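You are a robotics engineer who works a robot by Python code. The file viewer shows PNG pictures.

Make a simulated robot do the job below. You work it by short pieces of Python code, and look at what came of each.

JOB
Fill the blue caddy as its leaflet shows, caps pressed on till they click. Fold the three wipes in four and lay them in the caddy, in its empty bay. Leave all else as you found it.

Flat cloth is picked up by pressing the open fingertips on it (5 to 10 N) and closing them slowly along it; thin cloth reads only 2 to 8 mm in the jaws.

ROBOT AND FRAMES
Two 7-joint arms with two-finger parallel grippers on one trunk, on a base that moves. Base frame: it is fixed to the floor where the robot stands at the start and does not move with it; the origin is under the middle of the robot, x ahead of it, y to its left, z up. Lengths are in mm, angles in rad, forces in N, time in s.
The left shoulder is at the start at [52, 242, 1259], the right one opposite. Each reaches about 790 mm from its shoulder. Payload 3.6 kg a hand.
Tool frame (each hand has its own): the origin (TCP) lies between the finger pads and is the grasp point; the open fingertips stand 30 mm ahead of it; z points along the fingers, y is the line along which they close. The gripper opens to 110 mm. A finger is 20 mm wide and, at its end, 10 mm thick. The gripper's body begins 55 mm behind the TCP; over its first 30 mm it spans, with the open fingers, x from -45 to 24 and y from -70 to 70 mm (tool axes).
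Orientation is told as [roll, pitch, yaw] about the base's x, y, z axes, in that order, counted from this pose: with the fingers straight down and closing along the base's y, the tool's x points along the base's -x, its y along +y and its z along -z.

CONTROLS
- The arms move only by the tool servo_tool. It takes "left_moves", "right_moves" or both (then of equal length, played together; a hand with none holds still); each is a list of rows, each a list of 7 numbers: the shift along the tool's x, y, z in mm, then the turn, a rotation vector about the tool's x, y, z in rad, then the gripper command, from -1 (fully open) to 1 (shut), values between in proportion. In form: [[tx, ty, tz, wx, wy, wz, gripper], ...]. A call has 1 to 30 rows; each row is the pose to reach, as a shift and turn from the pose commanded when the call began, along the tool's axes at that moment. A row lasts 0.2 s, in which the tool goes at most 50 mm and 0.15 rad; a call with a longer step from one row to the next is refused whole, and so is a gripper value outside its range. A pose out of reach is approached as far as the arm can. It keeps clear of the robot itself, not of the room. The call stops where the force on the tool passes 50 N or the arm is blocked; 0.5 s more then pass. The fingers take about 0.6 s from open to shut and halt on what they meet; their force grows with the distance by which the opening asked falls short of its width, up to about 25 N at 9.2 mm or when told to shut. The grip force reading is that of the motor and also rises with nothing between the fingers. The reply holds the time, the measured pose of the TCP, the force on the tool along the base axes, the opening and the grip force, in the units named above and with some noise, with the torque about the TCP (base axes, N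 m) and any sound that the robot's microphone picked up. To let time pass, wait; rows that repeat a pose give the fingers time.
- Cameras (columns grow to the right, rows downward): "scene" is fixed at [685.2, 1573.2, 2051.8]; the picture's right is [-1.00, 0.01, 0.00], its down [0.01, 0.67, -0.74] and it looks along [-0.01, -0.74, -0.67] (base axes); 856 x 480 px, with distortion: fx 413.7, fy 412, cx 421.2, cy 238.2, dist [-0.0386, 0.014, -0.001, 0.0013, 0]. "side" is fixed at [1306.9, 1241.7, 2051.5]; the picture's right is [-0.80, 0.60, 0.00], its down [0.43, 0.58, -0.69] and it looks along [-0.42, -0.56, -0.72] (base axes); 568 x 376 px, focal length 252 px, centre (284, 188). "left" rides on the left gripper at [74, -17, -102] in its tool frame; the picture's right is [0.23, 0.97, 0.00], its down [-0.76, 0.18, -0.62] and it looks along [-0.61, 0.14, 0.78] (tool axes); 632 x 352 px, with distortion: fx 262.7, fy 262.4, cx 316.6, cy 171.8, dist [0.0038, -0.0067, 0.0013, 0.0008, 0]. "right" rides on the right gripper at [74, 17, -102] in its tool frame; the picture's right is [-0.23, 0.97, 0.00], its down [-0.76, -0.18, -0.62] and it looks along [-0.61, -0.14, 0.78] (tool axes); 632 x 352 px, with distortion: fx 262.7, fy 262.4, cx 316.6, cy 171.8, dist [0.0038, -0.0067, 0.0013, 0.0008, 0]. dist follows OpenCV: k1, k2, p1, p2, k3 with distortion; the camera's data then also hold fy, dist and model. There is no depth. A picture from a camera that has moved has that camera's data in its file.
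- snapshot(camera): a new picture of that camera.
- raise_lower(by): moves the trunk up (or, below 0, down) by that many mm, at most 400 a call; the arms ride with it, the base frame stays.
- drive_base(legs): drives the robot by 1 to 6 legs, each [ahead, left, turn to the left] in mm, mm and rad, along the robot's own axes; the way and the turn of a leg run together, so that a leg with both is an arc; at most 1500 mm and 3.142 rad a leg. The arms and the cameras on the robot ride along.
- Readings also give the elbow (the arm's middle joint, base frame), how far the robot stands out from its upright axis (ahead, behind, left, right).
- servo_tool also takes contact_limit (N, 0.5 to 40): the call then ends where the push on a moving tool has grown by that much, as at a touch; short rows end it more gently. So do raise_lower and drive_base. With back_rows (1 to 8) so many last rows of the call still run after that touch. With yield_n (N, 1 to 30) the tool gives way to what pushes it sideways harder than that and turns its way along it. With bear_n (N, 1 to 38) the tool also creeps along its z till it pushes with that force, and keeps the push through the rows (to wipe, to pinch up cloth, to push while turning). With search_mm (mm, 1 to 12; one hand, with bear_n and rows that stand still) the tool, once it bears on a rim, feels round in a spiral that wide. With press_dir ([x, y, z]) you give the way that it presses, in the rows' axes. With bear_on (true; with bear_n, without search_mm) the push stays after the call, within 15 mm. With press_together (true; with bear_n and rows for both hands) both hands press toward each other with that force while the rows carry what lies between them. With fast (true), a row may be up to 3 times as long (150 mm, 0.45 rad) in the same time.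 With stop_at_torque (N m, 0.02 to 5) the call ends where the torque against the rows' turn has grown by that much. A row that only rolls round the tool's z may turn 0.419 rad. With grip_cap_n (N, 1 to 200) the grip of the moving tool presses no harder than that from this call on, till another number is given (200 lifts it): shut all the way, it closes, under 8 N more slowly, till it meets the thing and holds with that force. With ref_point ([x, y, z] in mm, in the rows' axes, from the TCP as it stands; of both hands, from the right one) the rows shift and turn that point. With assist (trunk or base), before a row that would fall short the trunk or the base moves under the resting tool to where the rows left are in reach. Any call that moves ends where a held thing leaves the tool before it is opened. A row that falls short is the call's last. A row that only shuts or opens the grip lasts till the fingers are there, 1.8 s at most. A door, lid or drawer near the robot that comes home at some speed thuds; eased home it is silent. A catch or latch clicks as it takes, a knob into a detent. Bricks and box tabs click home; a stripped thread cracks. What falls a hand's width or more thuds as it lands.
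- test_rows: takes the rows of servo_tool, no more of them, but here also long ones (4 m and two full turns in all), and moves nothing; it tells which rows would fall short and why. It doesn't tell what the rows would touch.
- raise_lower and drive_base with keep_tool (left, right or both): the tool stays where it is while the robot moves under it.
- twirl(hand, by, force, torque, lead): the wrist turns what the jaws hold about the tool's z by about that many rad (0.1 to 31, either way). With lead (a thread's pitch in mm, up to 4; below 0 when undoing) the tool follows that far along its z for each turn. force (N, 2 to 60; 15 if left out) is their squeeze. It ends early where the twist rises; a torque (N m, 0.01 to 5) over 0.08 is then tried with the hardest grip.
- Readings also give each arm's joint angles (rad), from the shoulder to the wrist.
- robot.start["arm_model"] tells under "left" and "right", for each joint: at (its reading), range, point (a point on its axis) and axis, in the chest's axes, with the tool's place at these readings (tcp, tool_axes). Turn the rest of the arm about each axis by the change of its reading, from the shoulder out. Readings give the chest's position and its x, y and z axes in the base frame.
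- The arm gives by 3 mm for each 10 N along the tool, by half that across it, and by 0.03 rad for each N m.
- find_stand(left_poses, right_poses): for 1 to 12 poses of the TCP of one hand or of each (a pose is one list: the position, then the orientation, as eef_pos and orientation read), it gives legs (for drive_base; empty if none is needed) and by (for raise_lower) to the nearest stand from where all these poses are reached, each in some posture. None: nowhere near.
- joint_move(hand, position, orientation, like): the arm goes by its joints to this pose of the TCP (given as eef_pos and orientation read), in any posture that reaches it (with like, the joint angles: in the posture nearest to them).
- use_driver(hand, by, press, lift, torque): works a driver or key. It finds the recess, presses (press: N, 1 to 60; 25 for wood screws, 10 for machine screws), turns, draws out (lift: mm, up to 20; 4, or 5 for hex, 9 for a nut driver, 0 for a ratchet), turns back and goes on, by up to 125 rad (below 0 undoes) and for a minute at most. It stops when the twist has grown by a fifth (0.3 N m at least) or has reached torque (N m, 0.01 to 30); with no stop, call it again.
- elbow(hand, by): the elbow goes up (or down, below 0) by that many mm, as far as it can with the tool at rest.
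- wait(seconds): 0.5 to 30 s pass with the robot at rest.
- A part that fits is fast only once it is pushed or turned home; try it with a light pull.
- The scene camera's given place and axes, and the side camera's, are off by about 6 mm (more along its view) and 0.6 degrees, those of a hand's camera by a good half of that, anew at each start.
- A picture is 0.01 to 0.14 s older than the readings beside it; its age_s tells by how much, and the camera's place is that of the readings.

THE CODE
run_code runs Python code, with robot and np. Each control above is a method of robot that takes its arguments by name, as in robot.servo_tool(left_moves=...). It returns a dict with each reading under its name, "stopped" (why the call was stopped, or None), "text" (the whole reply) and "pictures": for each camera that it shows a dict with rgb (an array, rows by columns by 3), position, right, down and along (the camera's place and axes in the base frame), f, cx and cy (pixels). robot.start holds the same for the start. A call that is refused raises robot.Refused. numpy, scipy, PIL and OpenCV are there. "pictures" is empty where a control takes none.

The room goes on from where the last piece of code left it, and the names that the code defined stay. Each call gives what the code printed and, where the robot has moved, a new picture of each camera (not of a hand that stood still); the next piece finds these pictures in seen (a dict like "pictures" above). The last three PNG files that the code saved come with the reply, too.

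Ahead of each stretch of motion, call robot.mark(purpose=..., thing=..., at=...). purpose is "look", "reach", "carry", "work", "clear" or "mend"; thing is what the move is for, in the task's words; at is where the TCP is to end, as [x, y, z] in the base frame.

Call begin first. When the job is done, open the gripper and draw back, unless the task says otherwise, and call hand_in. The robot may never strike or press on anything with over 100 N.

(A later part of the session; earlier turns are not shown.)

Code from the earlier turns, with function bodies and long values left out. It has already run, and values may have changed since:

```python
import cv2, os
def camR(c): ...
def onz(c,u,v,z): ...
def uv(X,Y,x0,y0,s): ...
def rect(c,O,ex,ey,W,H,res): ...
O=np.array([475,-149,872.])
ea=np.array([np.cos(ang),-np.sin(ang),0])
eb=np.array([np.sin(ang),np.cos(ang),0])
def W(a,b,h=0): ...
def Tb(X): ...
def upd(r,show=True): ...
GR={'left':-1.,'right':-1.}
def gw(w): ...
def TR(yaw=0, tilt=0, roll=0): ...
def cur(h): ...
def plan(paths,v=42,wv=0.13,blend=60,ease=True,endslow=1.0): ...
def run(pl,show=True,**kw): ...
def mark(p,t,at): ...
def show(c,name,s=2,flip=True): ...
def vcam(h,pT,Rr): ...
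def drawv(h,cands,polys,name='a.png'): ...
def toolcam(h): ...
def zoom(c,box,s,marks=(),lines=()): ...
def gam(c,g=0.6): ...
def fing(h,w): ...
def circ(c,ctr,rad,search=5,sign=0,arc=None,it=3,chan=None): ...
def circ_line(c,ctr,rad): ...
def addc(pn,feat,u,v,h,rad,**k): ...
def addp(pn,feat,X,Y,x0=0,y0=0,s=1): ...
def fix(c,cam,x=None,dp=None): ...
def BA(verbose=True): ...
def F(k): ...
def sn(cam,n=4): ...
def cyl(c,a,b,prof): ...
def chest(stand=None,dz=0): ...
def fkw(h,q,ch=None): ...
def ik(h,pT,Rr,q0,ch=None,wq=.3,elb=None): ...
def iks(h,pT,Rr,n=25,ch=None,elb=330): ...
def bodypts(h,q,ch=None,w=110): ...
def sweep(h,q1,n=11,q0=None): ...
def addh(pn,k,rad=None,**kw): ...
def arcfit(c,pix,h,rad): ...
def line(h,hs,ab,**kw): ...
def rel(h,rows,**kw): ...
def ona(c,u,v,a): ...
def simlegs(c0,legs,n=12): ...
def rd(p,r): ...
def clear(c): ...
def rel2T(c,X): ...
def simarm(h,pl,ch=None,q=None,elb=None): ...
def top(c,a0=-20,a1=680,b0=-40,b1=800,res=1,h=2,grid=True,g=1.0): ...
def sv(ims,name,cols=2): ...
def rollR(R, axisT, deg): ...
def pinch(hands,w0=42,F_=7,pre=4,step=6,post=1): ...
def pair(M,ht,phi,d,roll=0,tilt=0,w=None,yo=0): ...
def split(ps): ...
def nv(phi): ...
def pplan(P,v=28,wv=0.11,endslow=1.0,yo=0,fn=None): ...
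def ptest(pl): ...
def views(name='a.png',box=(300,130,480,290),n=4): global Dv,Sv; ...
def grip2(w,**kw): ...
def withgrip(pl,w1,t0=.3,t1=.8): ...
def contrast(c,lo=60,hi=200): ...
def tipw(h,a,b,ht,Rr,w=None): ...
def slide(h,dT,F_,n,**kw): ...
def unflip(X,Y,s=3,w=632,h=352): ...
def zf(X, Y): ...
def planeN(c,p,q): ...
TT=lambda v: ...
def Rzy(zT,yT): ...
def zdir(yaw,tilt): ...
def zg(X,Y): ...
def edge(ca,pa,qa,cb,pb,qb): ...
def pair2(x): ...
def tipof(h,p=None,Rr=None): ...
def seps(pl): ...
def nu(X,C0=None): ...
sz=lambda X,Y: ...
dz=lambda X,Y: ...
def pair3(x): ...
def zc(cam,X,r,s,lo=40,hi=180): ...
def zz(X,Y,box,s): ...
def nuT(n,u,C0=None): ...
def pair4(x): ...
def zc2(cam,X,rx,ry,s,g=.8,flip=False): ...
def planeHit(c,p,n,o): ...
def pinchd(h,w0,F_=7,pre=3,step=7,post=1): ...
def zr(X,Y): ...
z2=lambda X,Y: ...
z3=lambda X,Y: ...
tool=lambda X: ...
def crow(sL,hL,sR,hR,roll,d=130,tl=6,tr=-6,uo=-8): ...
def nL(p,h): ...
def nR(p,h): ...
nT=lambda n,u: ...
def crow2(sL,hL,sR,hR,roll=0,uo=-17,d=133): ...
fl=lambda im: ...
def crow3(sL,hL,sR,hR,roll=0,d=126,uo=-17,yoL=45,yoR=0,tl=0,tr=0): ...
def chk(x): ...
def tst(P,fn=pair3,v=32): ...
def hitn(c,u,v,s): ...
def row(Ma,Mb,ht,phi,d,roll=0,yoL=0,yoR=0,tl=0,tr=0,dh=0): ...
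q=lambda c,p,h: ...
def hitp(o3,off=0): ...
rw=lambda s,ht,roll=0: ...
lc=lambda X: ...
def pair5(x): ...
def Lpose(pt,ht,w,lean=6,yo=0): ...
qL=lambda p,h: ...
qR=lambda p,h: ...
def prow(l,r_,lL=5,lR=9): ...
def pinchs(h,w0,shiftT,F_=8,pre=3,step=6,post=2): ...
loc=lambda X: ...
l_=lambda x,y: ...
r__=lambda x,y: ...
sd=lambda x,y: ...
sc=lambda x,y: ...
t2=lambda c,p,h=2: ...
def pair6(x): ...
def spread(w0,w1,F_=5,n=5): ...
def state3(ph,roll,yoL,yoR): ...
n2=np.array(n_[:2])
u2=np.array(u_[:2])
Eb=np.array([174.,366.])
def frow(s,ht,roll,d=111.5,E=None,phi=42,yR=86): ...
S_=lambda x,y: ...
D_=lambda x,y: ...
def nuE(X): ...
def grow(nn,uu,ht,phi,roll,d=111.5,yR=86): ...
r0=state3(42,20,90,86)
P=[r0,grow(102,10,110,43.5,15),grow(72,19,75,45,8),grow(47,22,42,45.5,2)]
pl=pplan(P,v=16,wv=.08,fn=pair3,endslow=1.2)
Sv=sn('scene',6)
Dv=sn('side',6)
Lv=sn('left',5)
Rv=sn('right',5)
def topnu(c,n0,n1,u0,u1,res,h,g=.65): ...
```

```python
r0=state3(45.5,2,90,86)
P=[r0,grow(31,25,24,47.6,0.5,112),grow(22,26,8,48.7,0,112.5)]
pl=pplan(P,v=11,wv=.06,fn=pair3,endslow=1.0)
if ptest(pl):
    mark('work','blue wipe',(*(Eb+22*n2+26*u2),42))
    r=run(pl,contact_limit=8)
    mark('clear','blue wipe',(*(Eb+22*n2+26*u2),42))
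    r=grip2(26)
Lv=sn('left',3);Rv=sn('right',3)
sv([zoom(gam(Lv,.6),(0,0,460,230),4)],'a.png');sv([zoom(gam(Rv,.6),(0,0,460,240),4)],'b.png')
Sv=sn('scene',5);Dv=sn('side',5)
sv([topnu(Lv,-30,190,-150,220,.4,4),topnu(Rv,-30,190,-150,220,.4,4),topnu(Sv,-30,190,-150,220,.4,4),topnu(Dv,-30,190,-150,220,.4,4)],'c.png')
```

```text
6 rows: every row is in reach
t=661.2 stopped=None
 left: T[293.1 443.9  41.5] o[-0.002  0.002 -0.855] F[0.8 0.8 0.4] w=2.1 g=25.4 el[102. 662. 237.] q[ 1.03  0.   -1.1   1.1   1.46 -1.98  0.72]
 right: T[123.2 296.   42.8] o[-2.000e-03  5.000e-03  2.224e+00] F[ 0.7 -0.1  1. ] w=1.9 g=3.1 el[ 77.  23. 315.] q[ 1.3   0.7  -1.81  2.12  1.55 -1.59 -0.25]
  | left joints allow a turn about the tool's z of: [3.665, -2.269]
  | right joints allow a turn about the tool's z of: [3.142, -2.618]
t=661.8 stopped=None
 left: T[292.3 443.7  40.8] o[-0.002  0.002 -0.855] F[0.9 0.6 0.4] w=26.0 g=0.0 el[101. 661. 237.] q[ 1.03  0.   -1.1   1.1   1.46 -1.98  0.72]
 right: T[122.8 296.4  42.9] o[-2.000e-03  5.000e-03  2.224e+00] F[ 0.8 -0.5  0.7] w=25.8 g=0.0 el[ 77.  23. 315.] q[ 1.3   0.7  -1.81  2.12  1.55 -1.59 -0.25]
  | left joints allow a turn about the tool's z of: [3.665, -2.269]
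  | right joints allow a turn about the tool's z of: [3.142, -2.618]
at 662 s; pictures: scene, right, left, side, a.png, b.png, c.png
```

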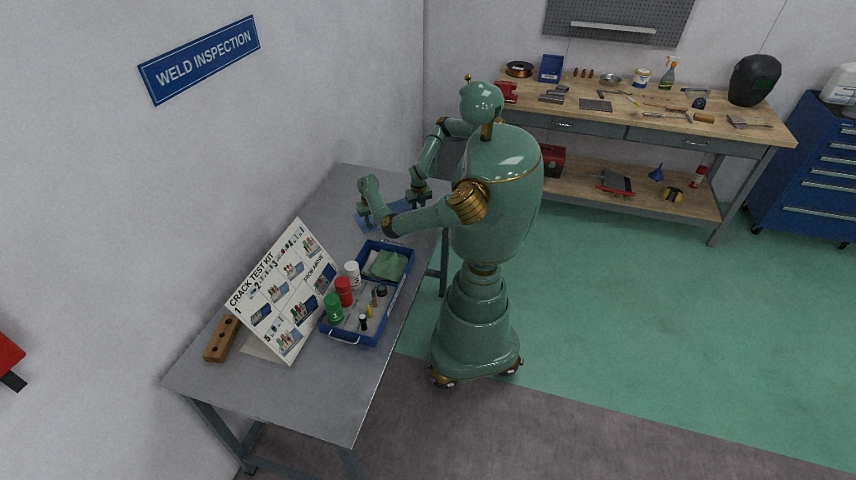

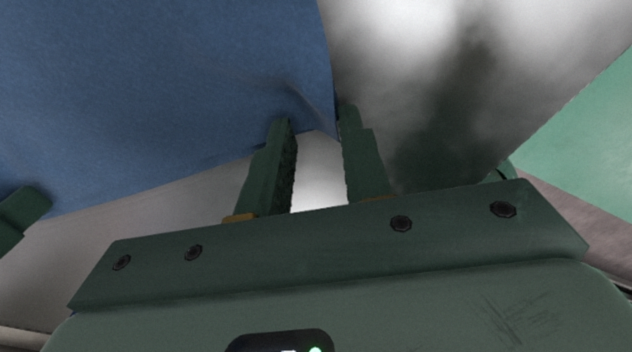

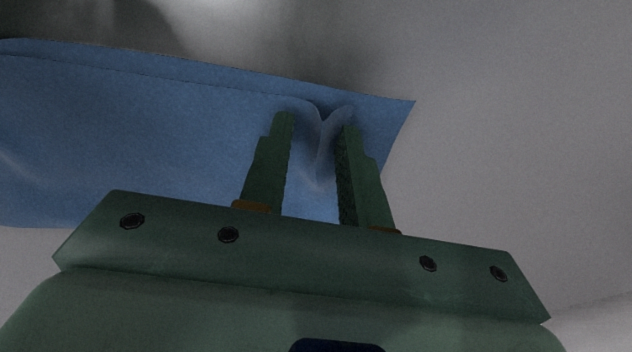

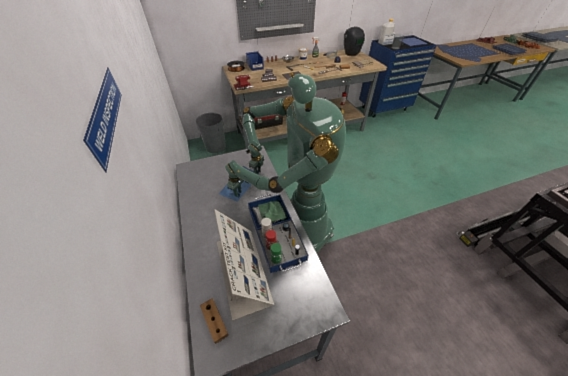

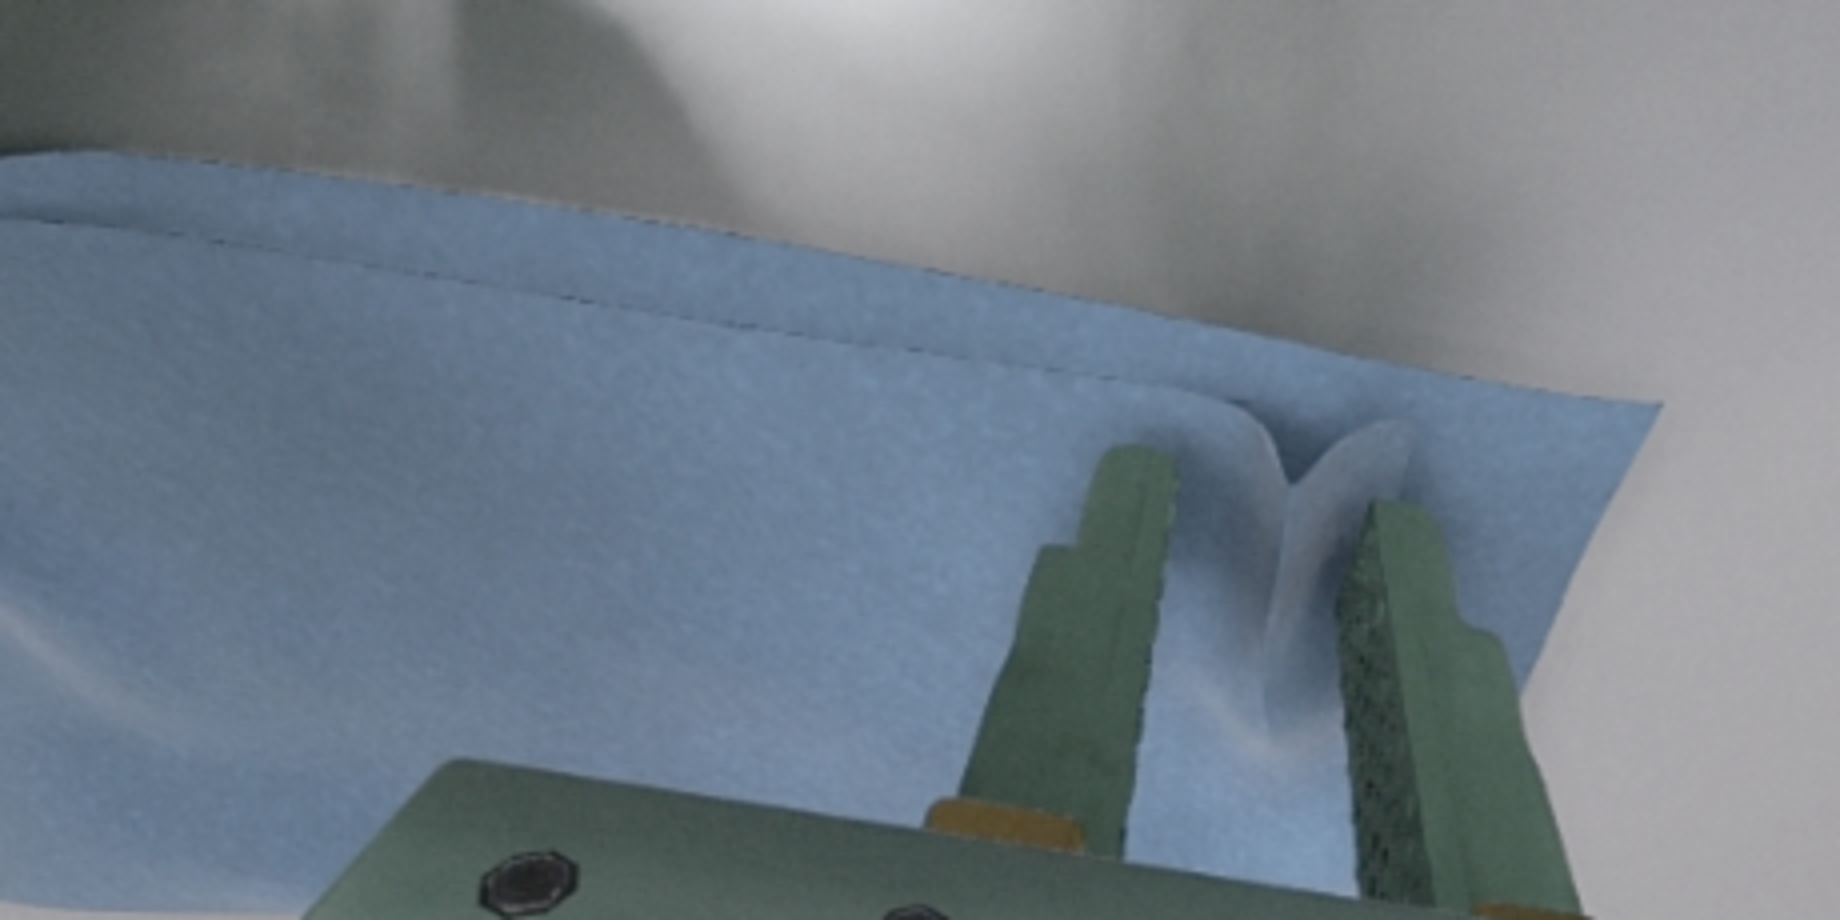

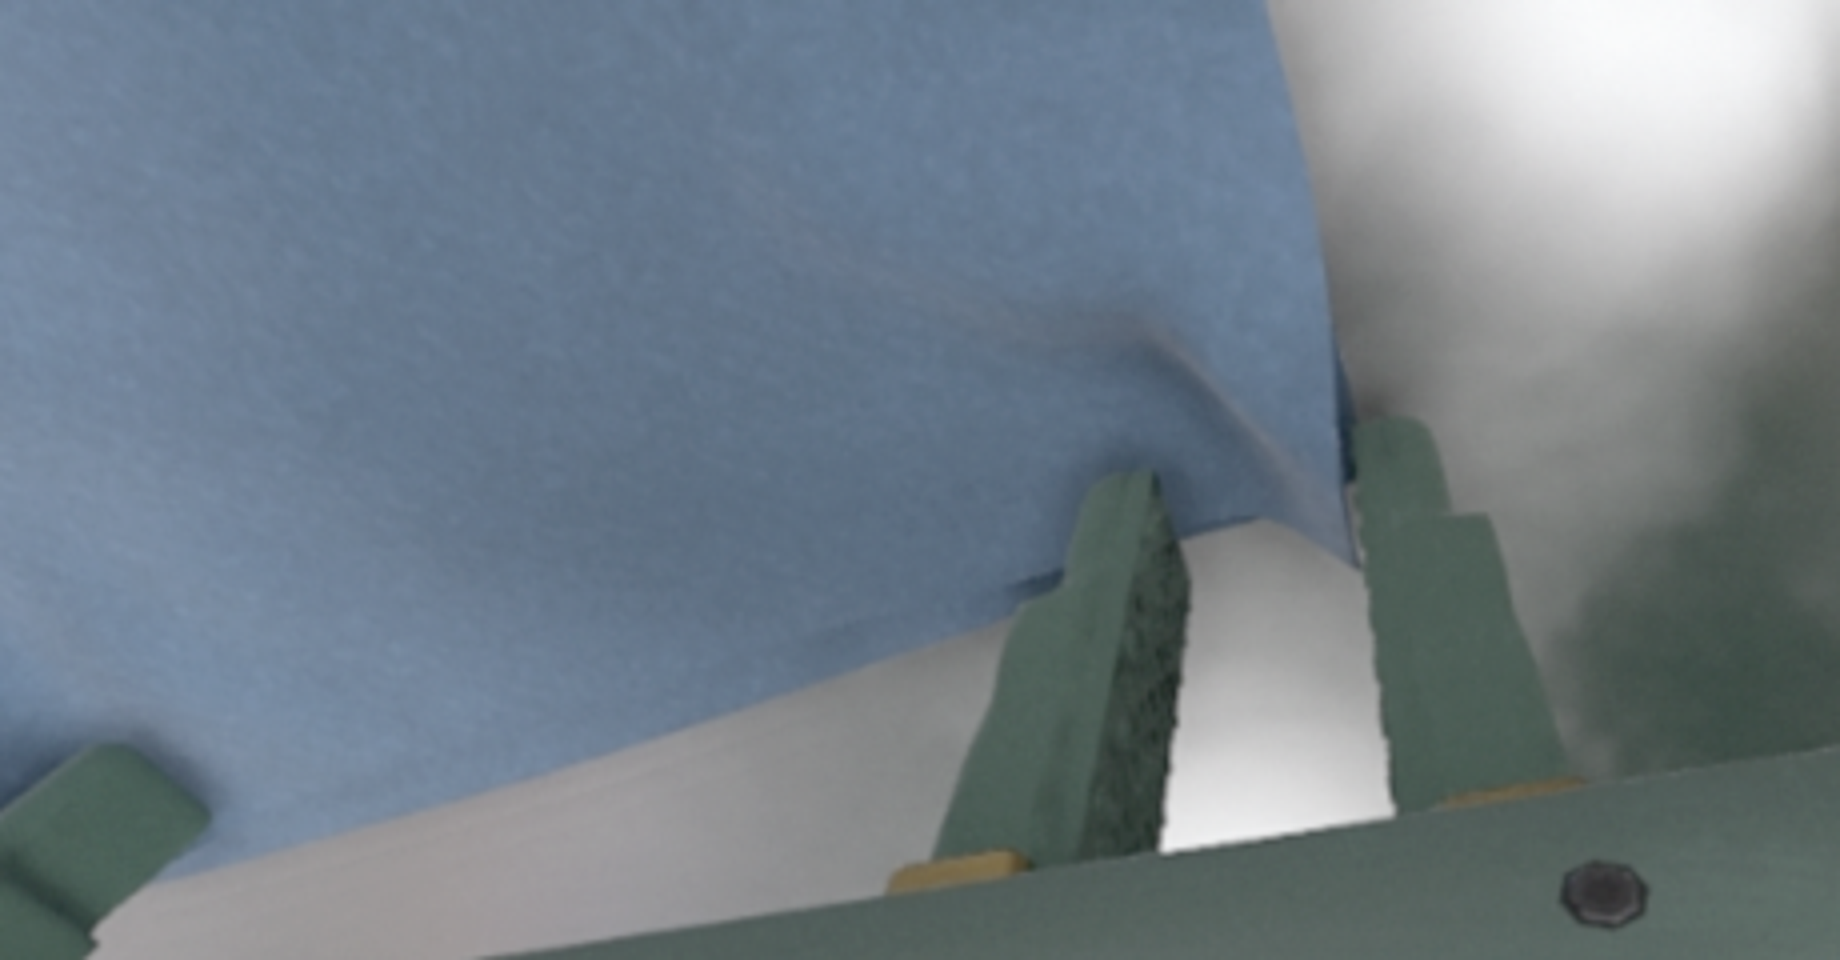

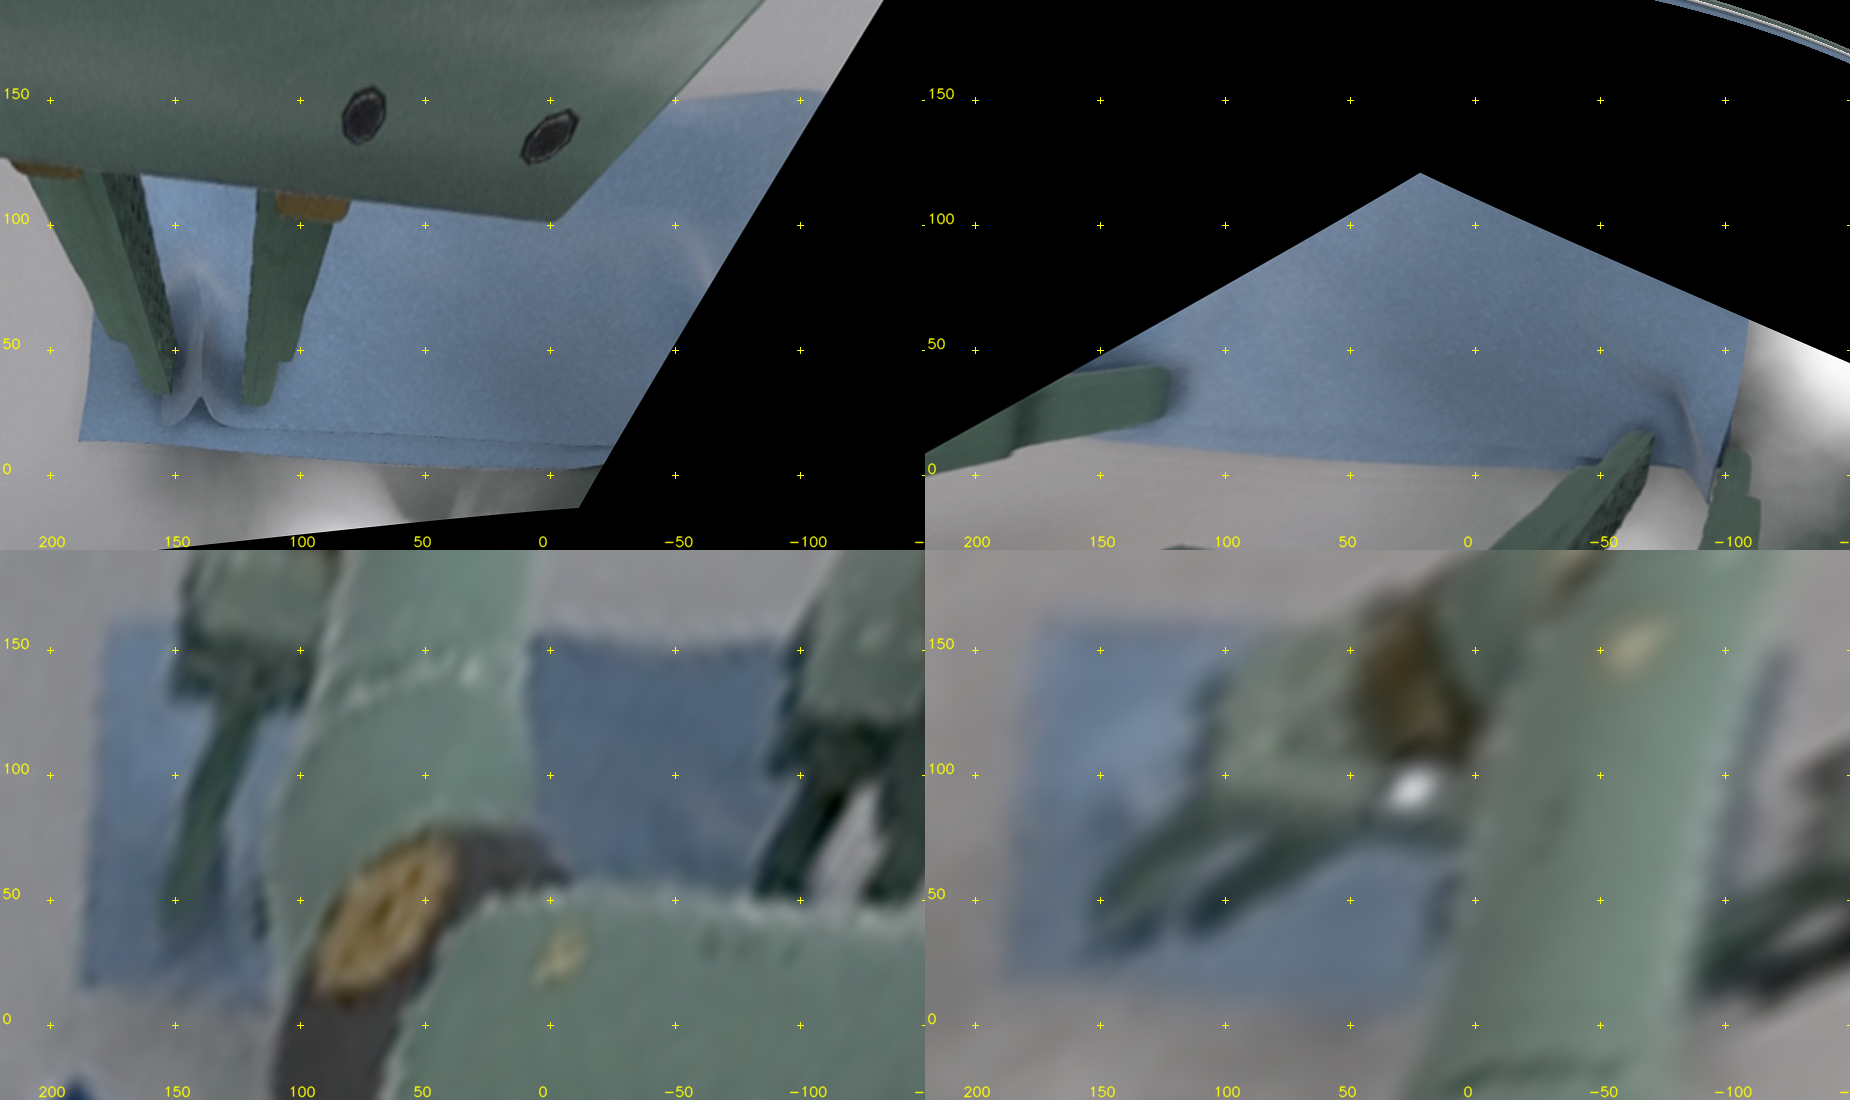

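```python
def PT(nn,uu): return Eb+nn*n2+uu*u2
Rl0=cur('left')[1];Rr0=cur('right')[1]
r0=state3(48.7,0,90,86)
P=[r0,grow(23,26,6.5,48.2,0,122),grow(24,27,6.5,47.2,0,168)]
pl=pplan(P,v=11,wv=.06,fn=pair3,endslow=0.3)
if ptest(pl):
    mark('work','blue wipe',(*PT(39,194),40))
    r=run(pl)
Lv=sn('left',3);Rv=sn('right',3)
Sv=sn('scene',5);Dv=sn('side',5)
sv([topnu(Lv,-30,190,-150,220,.4,4),topnu(Rv,-30,190,-150,220,.4,4),topnu(Sv,-30,190,-150,220,.4,4),topnu(Dv,-30,190,-150,220,.4,4)],'c.png')
```

```text
7 rows: every row is in reach
t=663.6 stopped=None
 left: T[333.4 484.   40.3] o[ 0.    -0.002 -0.826] F[0.5 0.6 0.2] w=26.0 g=0.1 el[110. 669. 251.] q[ 1.08  0.03 -1.06  0.95  1.44 -1.91  0.56]
 right: T[ 87.3 255.8  41.4] o[ 0.    -0.005  2.245] F[ 0.6 -0.2  0.5] w=25.8 g=0.1 el[ 41. -18. 319.] q[ 1.26  0.87 -1.84  2.26  1.46 -1.57 -0.29]
  | left joints allow a turn about the tool's z of: [3.491, -2.443]
  | right joints allow a turn about the tool's z of: [3.316, -2.618]
at 664 s; pictures: scene, right, left, side, c.png
```

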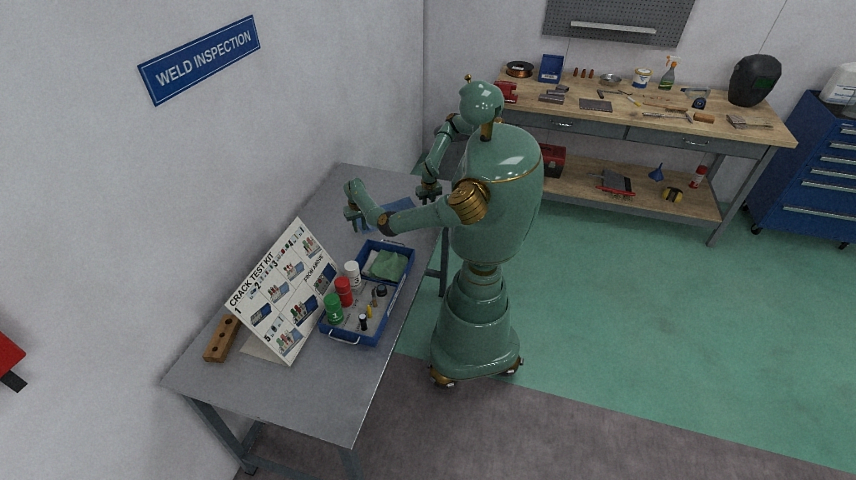

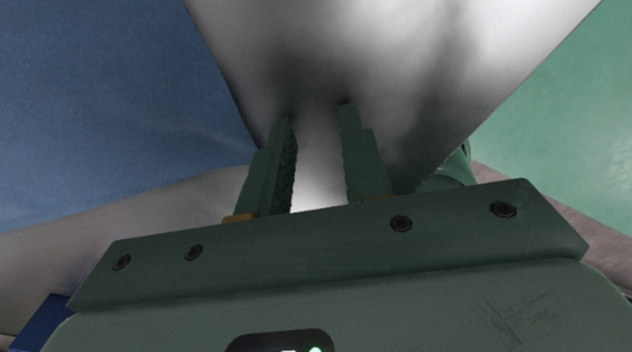

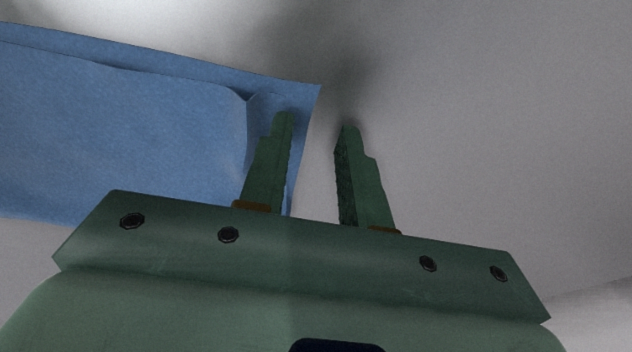

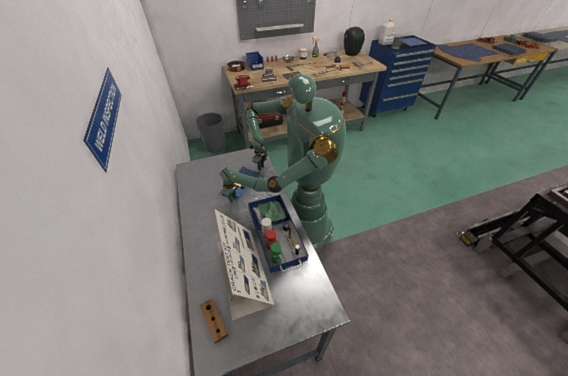

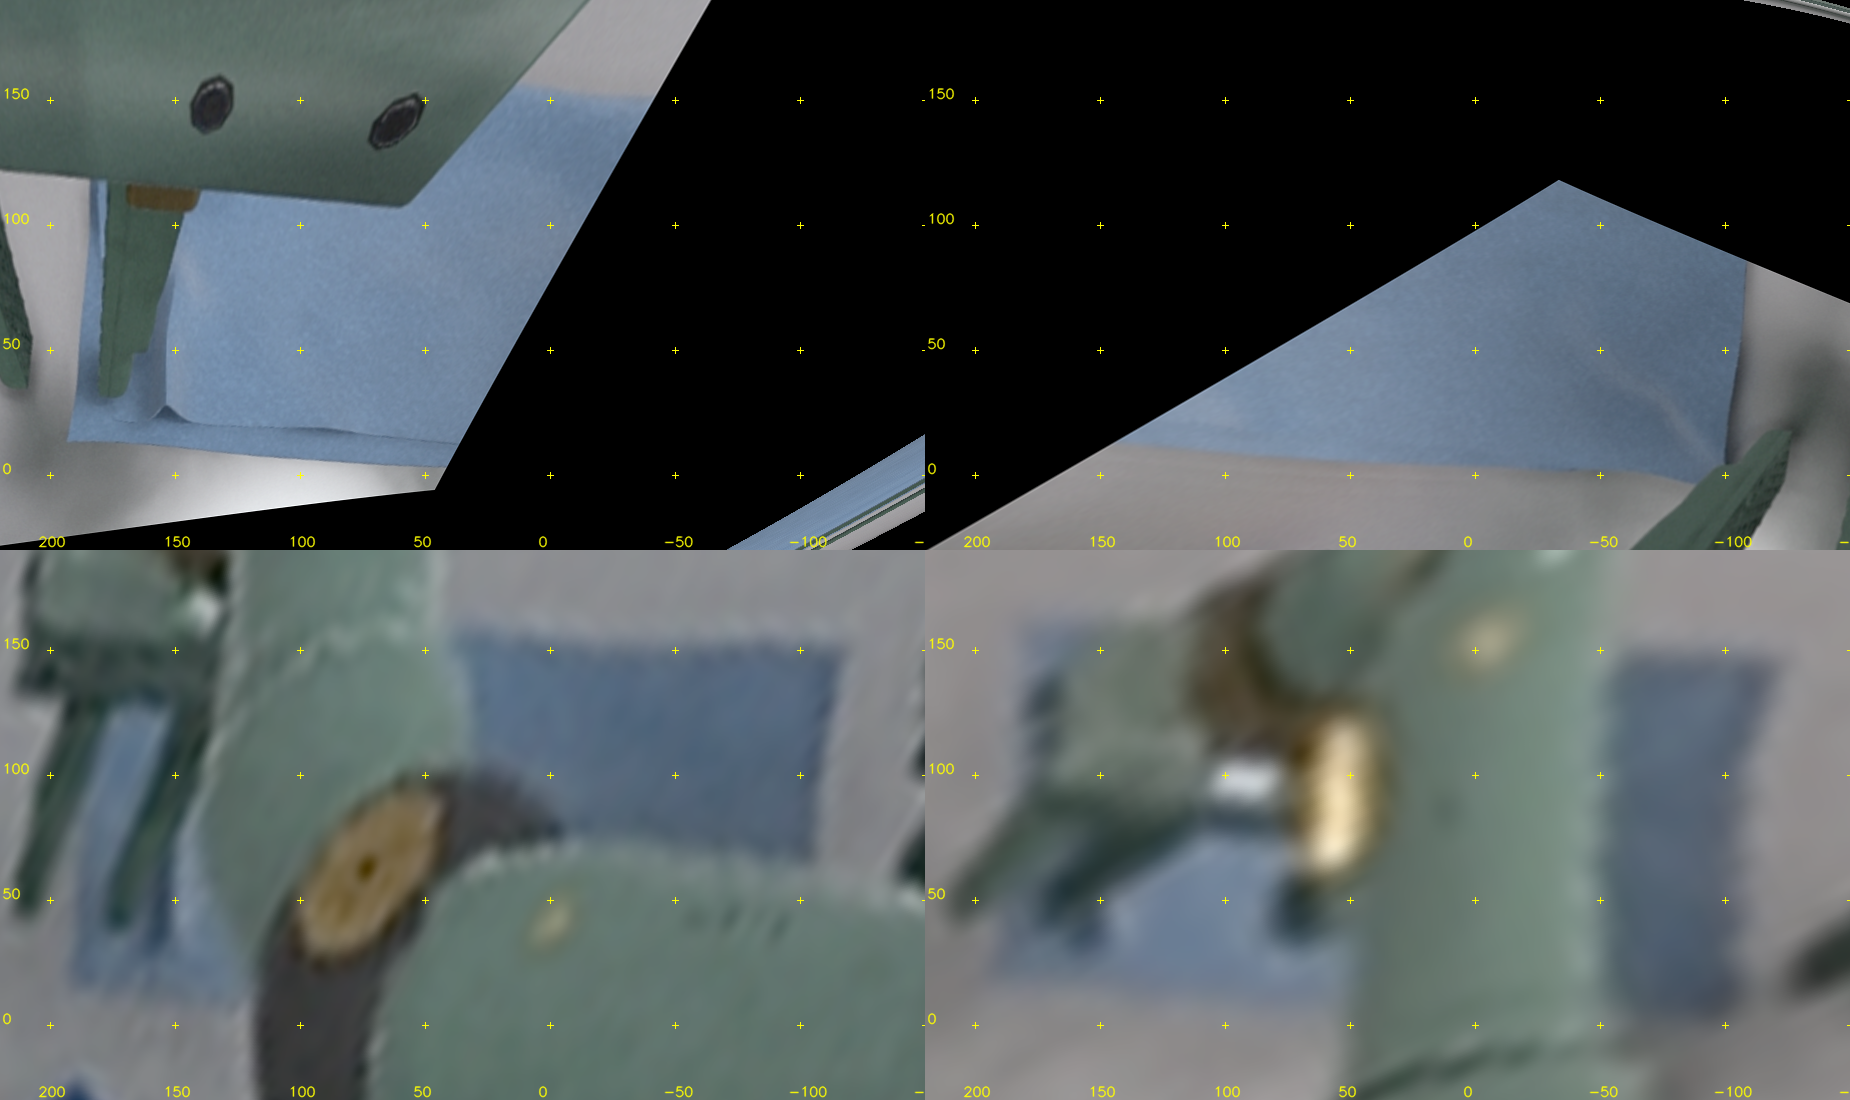

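```python
RL2=TR(-46.3,7);RR2=TR(133.7,4)
wl=[tipw('left',*PT(37,190),36,TR(-47,1),30),tipw('left',*PT(20,120),48,TR(-46.5,4),42),tipw('left',*PT(13,46.5),34,RL2,48)]
wr=[tipw('right',*PT(55,-138),36,TR(130,1),30),tipw('right',*PT(132,-80),50,TR(132,3),40),tipw('right',*PT(138,37),36,RR2,42)]
pl=plan({'left':wl,'right':wr},v=30,wv=.1,blend=40)
if ptest(pl):
    mark('reach','blue wipe',(*PT(11,46),67))
    r=run(pl)
Lv=sn('left',4);Rv=sn('right',4)
Sv=sn('scene',5);Dv=sn('side',5)
sv([topnu(Lv,-30,190,-150,220,.4,3),topnu(Rv,-30,190,-150,220,.4,6),topnu(Sv,-30,190,-150,220,.4,4),topnu(Dv,-30,190,-150,220,.4,4)],'c.png')
```

```text
11 rows: every row is in reach
t=666.4 stopped=None
 left: T[212.7 394.4  67.1] o[-0.002 -0.125 -0.807] F[0.7 0.6 0.1] w=48.1 g=0.1 el[ 84. 675. 213.] q[ 0.94  0.05 -1.19  1.52  1.46 -2.06  1.13]
 right: T[301.9 300.   69.4] o[-2.000e-03 -7.000e-02  2.331e+00] F[ 0.6 -0.1  0.7] w=42.8 g=0.2 el[119.  85. 332.] q[ 1.39  0.48 -1.64  1.37  1.91 -1.58 -0.96]
  | left joints allow a turn about the tool's z of: [4.014, -1.92]
  | right joints allow a turn about the tool's z of: [4.363, -2.094]
at 666 s; pictures: scene, right, left, side, c.png
```

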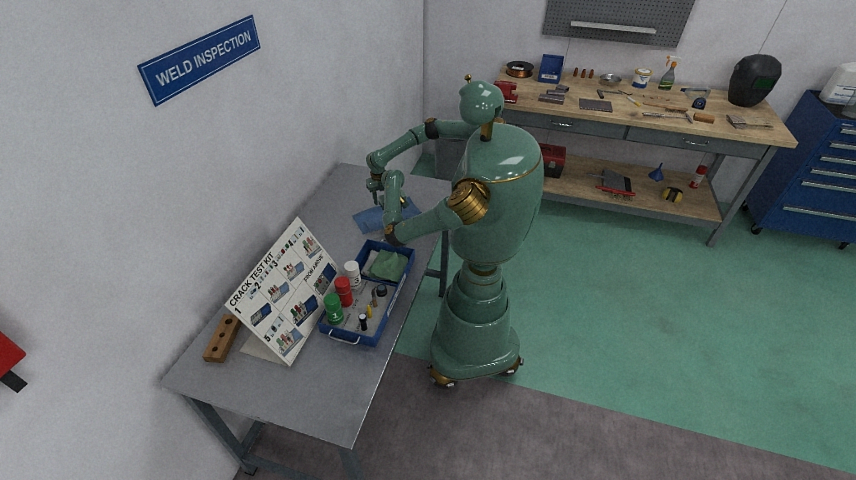

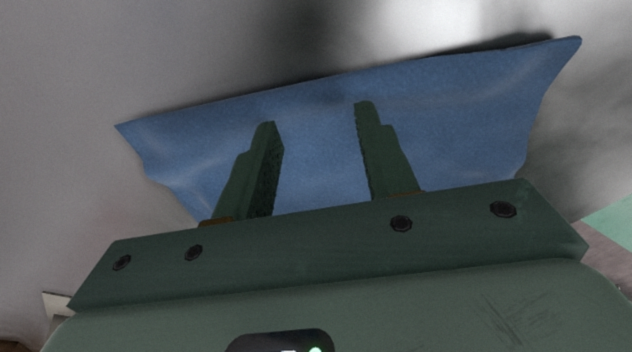

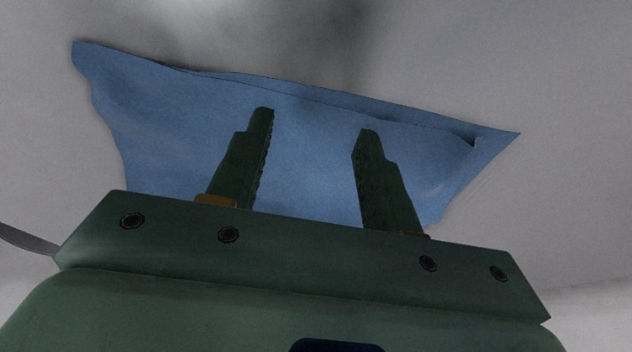

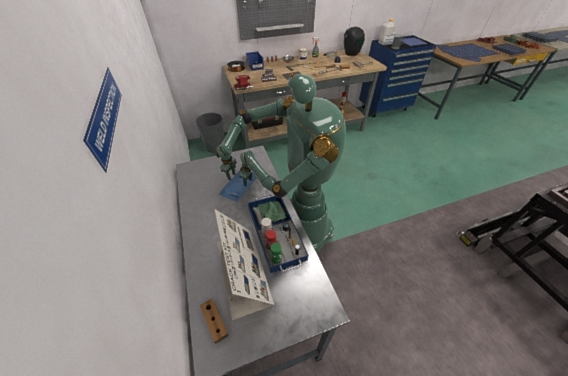

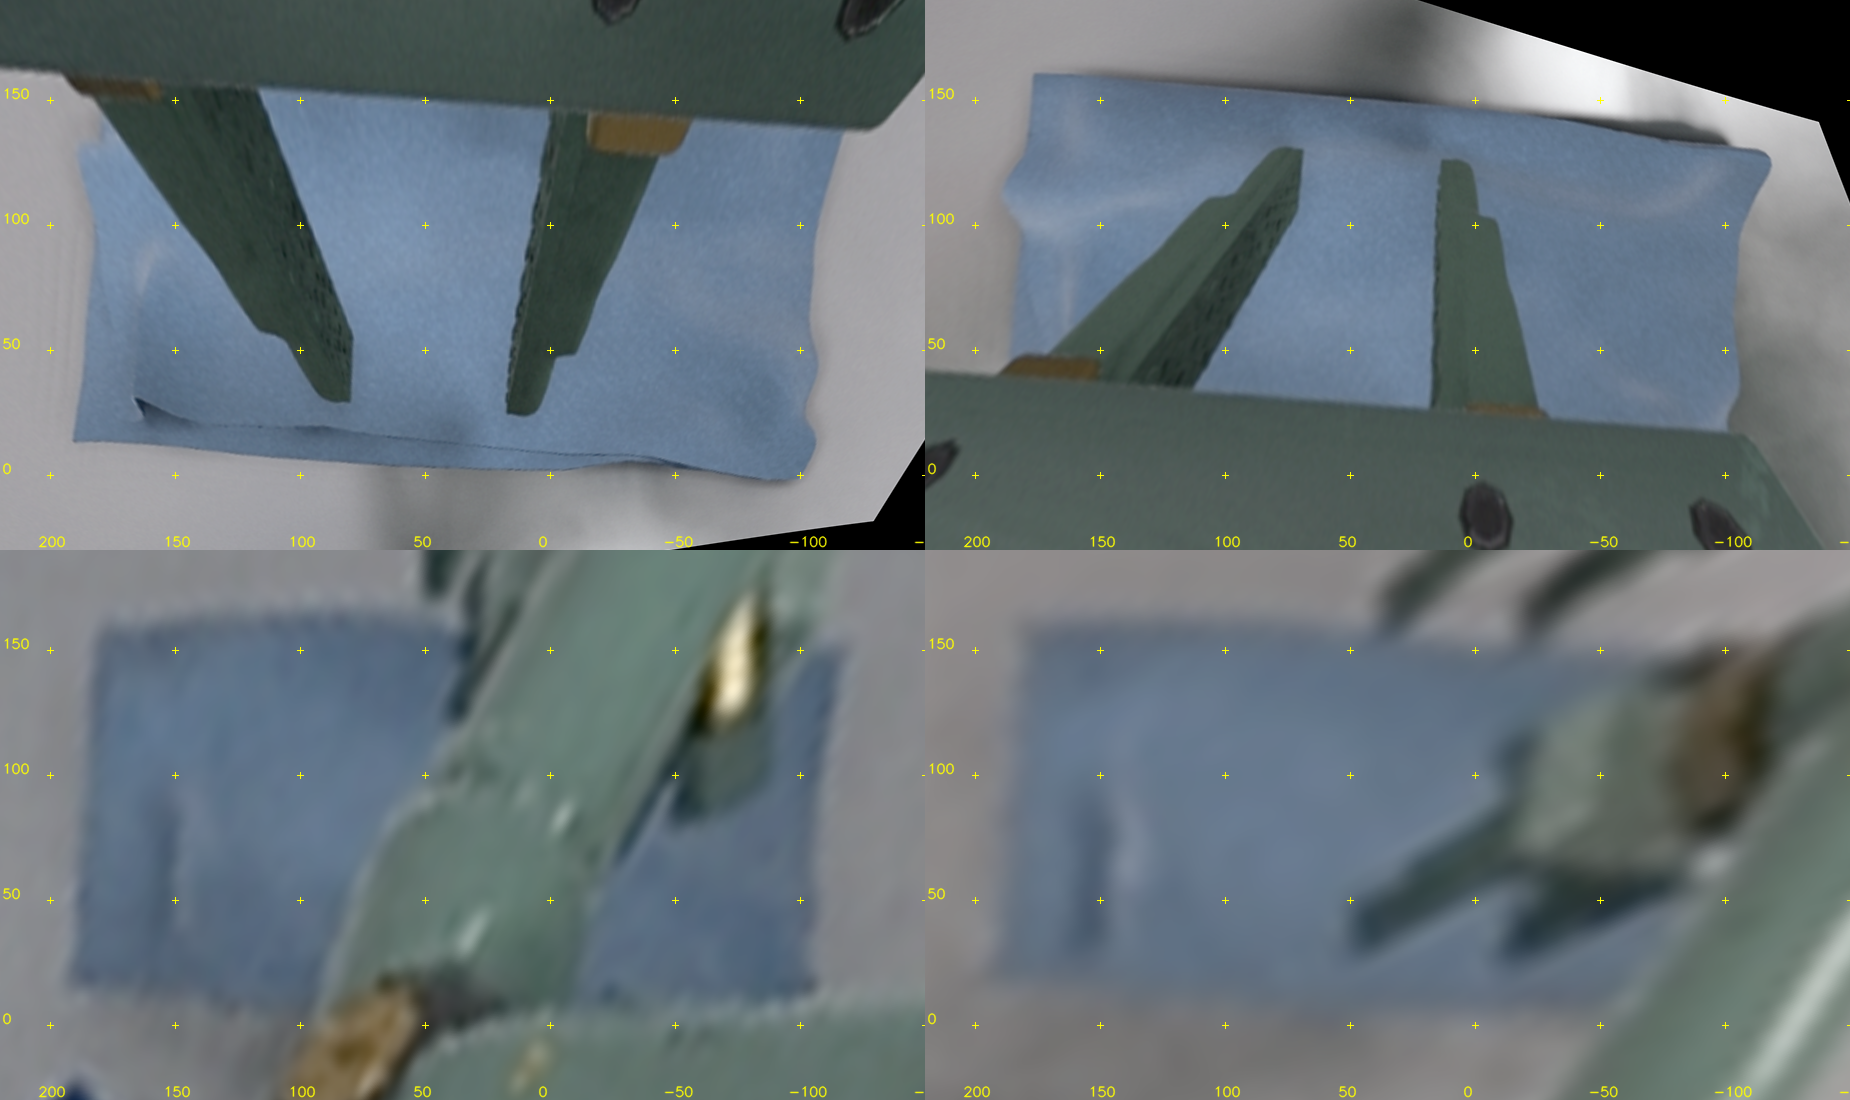

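```python
RL2=TR(-46.8,5);RR2=TR(133.2,3)
pL=PT(16,46.5);pR=PT(138,34.5)
pl=plan({'left':[tipw('left',*pL,6,RL2,48)],'right':[tipw('right',*pR,8,RR2,44)]},v=14,wv=.1)
if ptest(pl):
    mark('reach','blue wipe',(*pL,39))
    r=run(pl)
Lv=sn('left',4);Rv=sn('right',4)
sv([zoom(gam(Lv,.6),(200,40,440,200),4),zoom(gam(Rv,.6),(200,40,440,200),4)],'a.png')
```

```text
4 rows: every row is in reach
t=667.7 stopped=None
 left: T[214.9 391.9  38.9] o[-0.002 -0.089 -0.816] F[0.7 0.4 0.3] w=48.1 g=0.0 el[ 79. 666. 207.] q[ 0.92  0.02 -1.2   1.42  1.4  -2.    1.04]
 right: T[301.  297.6  42.5] o[ 0.    -0.05   2.322] F[ 0.5 -0.   0.7] w=42.8 g=0.1 el[117.  90. 317.] q[ 1.34  0.46 -1.65  1.34  1.84 -1.53 -0.98]
  | left joints allow a turn about the tool's z of: [4.014, -2.094]
  | right joints allow a turn about the tool's z of: [4.363, -1.92]
at 668 s; pictures: scene, right, left, side, a.png
```

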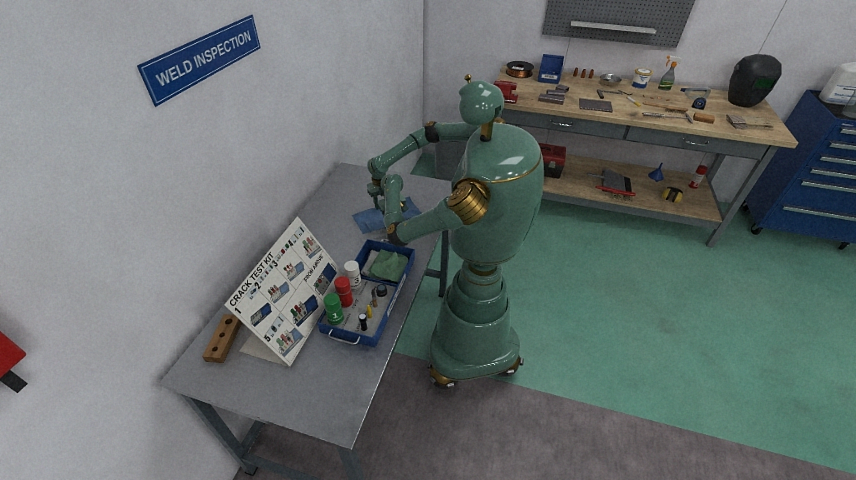

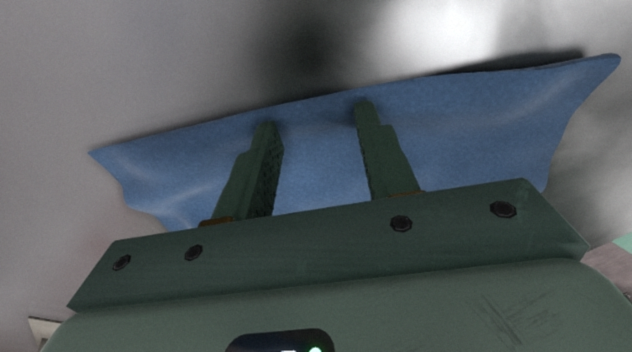

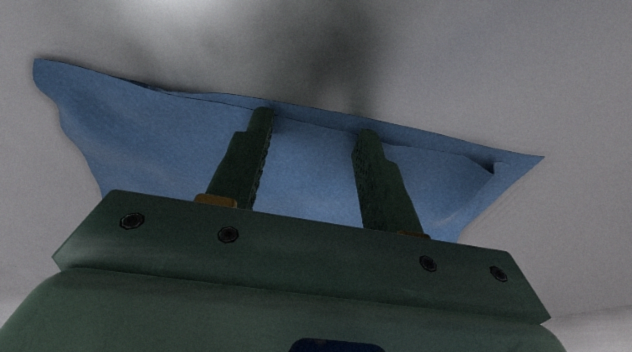

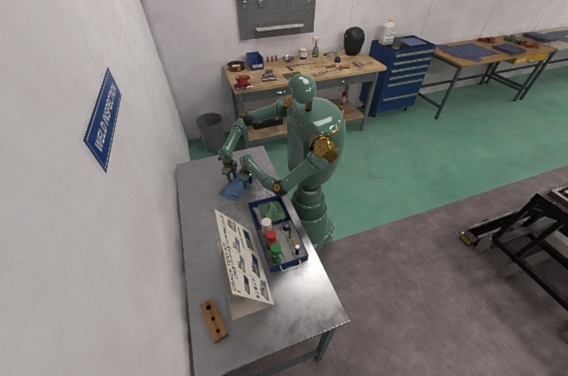

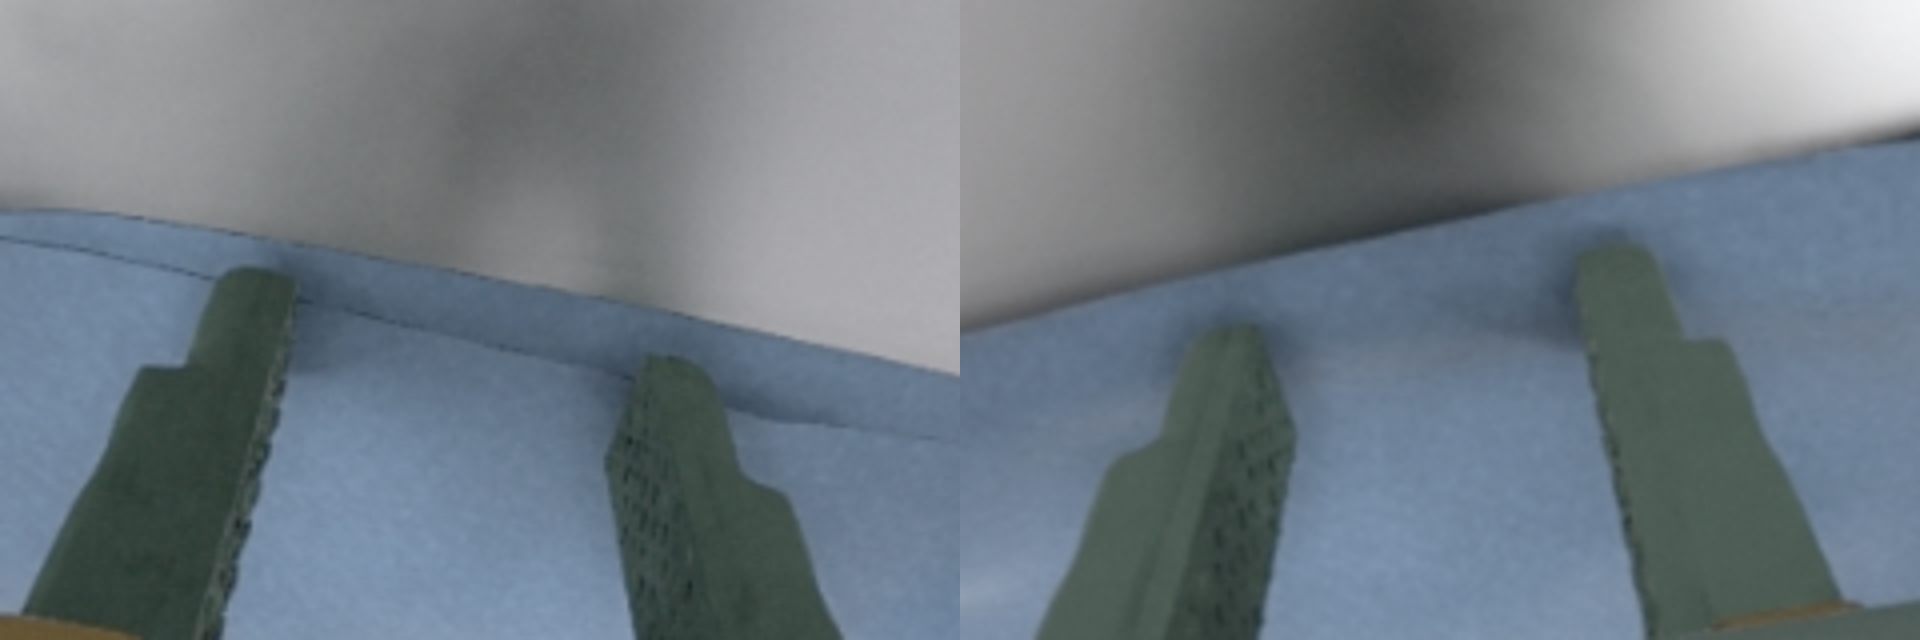

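```python
mark('work','blue wipe',(*pL,35))
wsL=[48]*4+[42,36,30,24,18,12,6,0,0,0];wsR=[43]*4+[38,33,27,22,16,11,5,0,0,0]
r=upd(robot.servo_tool(left_moves=[[0,0,0,0,0,0,gw(w)] for w in wsL],right_moves=[[0,0,0,0,0,0,gw(w)] for w in wsR],bear_n=8));GR['left']=GR['right']=1.
Lv=sn('left',4);Rv=sn('right',4)
sv([zoom(gam(Lv,.6),(200,40,440,200),4),zoom(gam(Rv,.6),(200,40,440,200),4)],'a.png')
```

```text
t=681.0 stopped=None
 left: T[215.4 391.2  33.7] o[ 0.004 -0.089 -0.818] F[ 1.3 -0.9  7. ] w=2.1 g=24.2 el[ 79. 663. 206.] q[ 0.91  0.01 -1.21  1.4   1.39 -1.98  1.02]
 right: T[301.  298.1  36.4] o[-0.003 -0.052  2.327] F[0.1 0.9 7.8] w=2.9 g=24.9 el[116.  92. 313.] q[ 1.32  0.45 -1.64  1.32  1.82 -1.52 -1.  ]
  | left joints allow a turn about the tool's z of: [4.014, -2.094]
  | right joints allow a turn about the tool's z of: [4.363, -1.92]
at 681 s; pictures: scene, right, left, side, a.png
```

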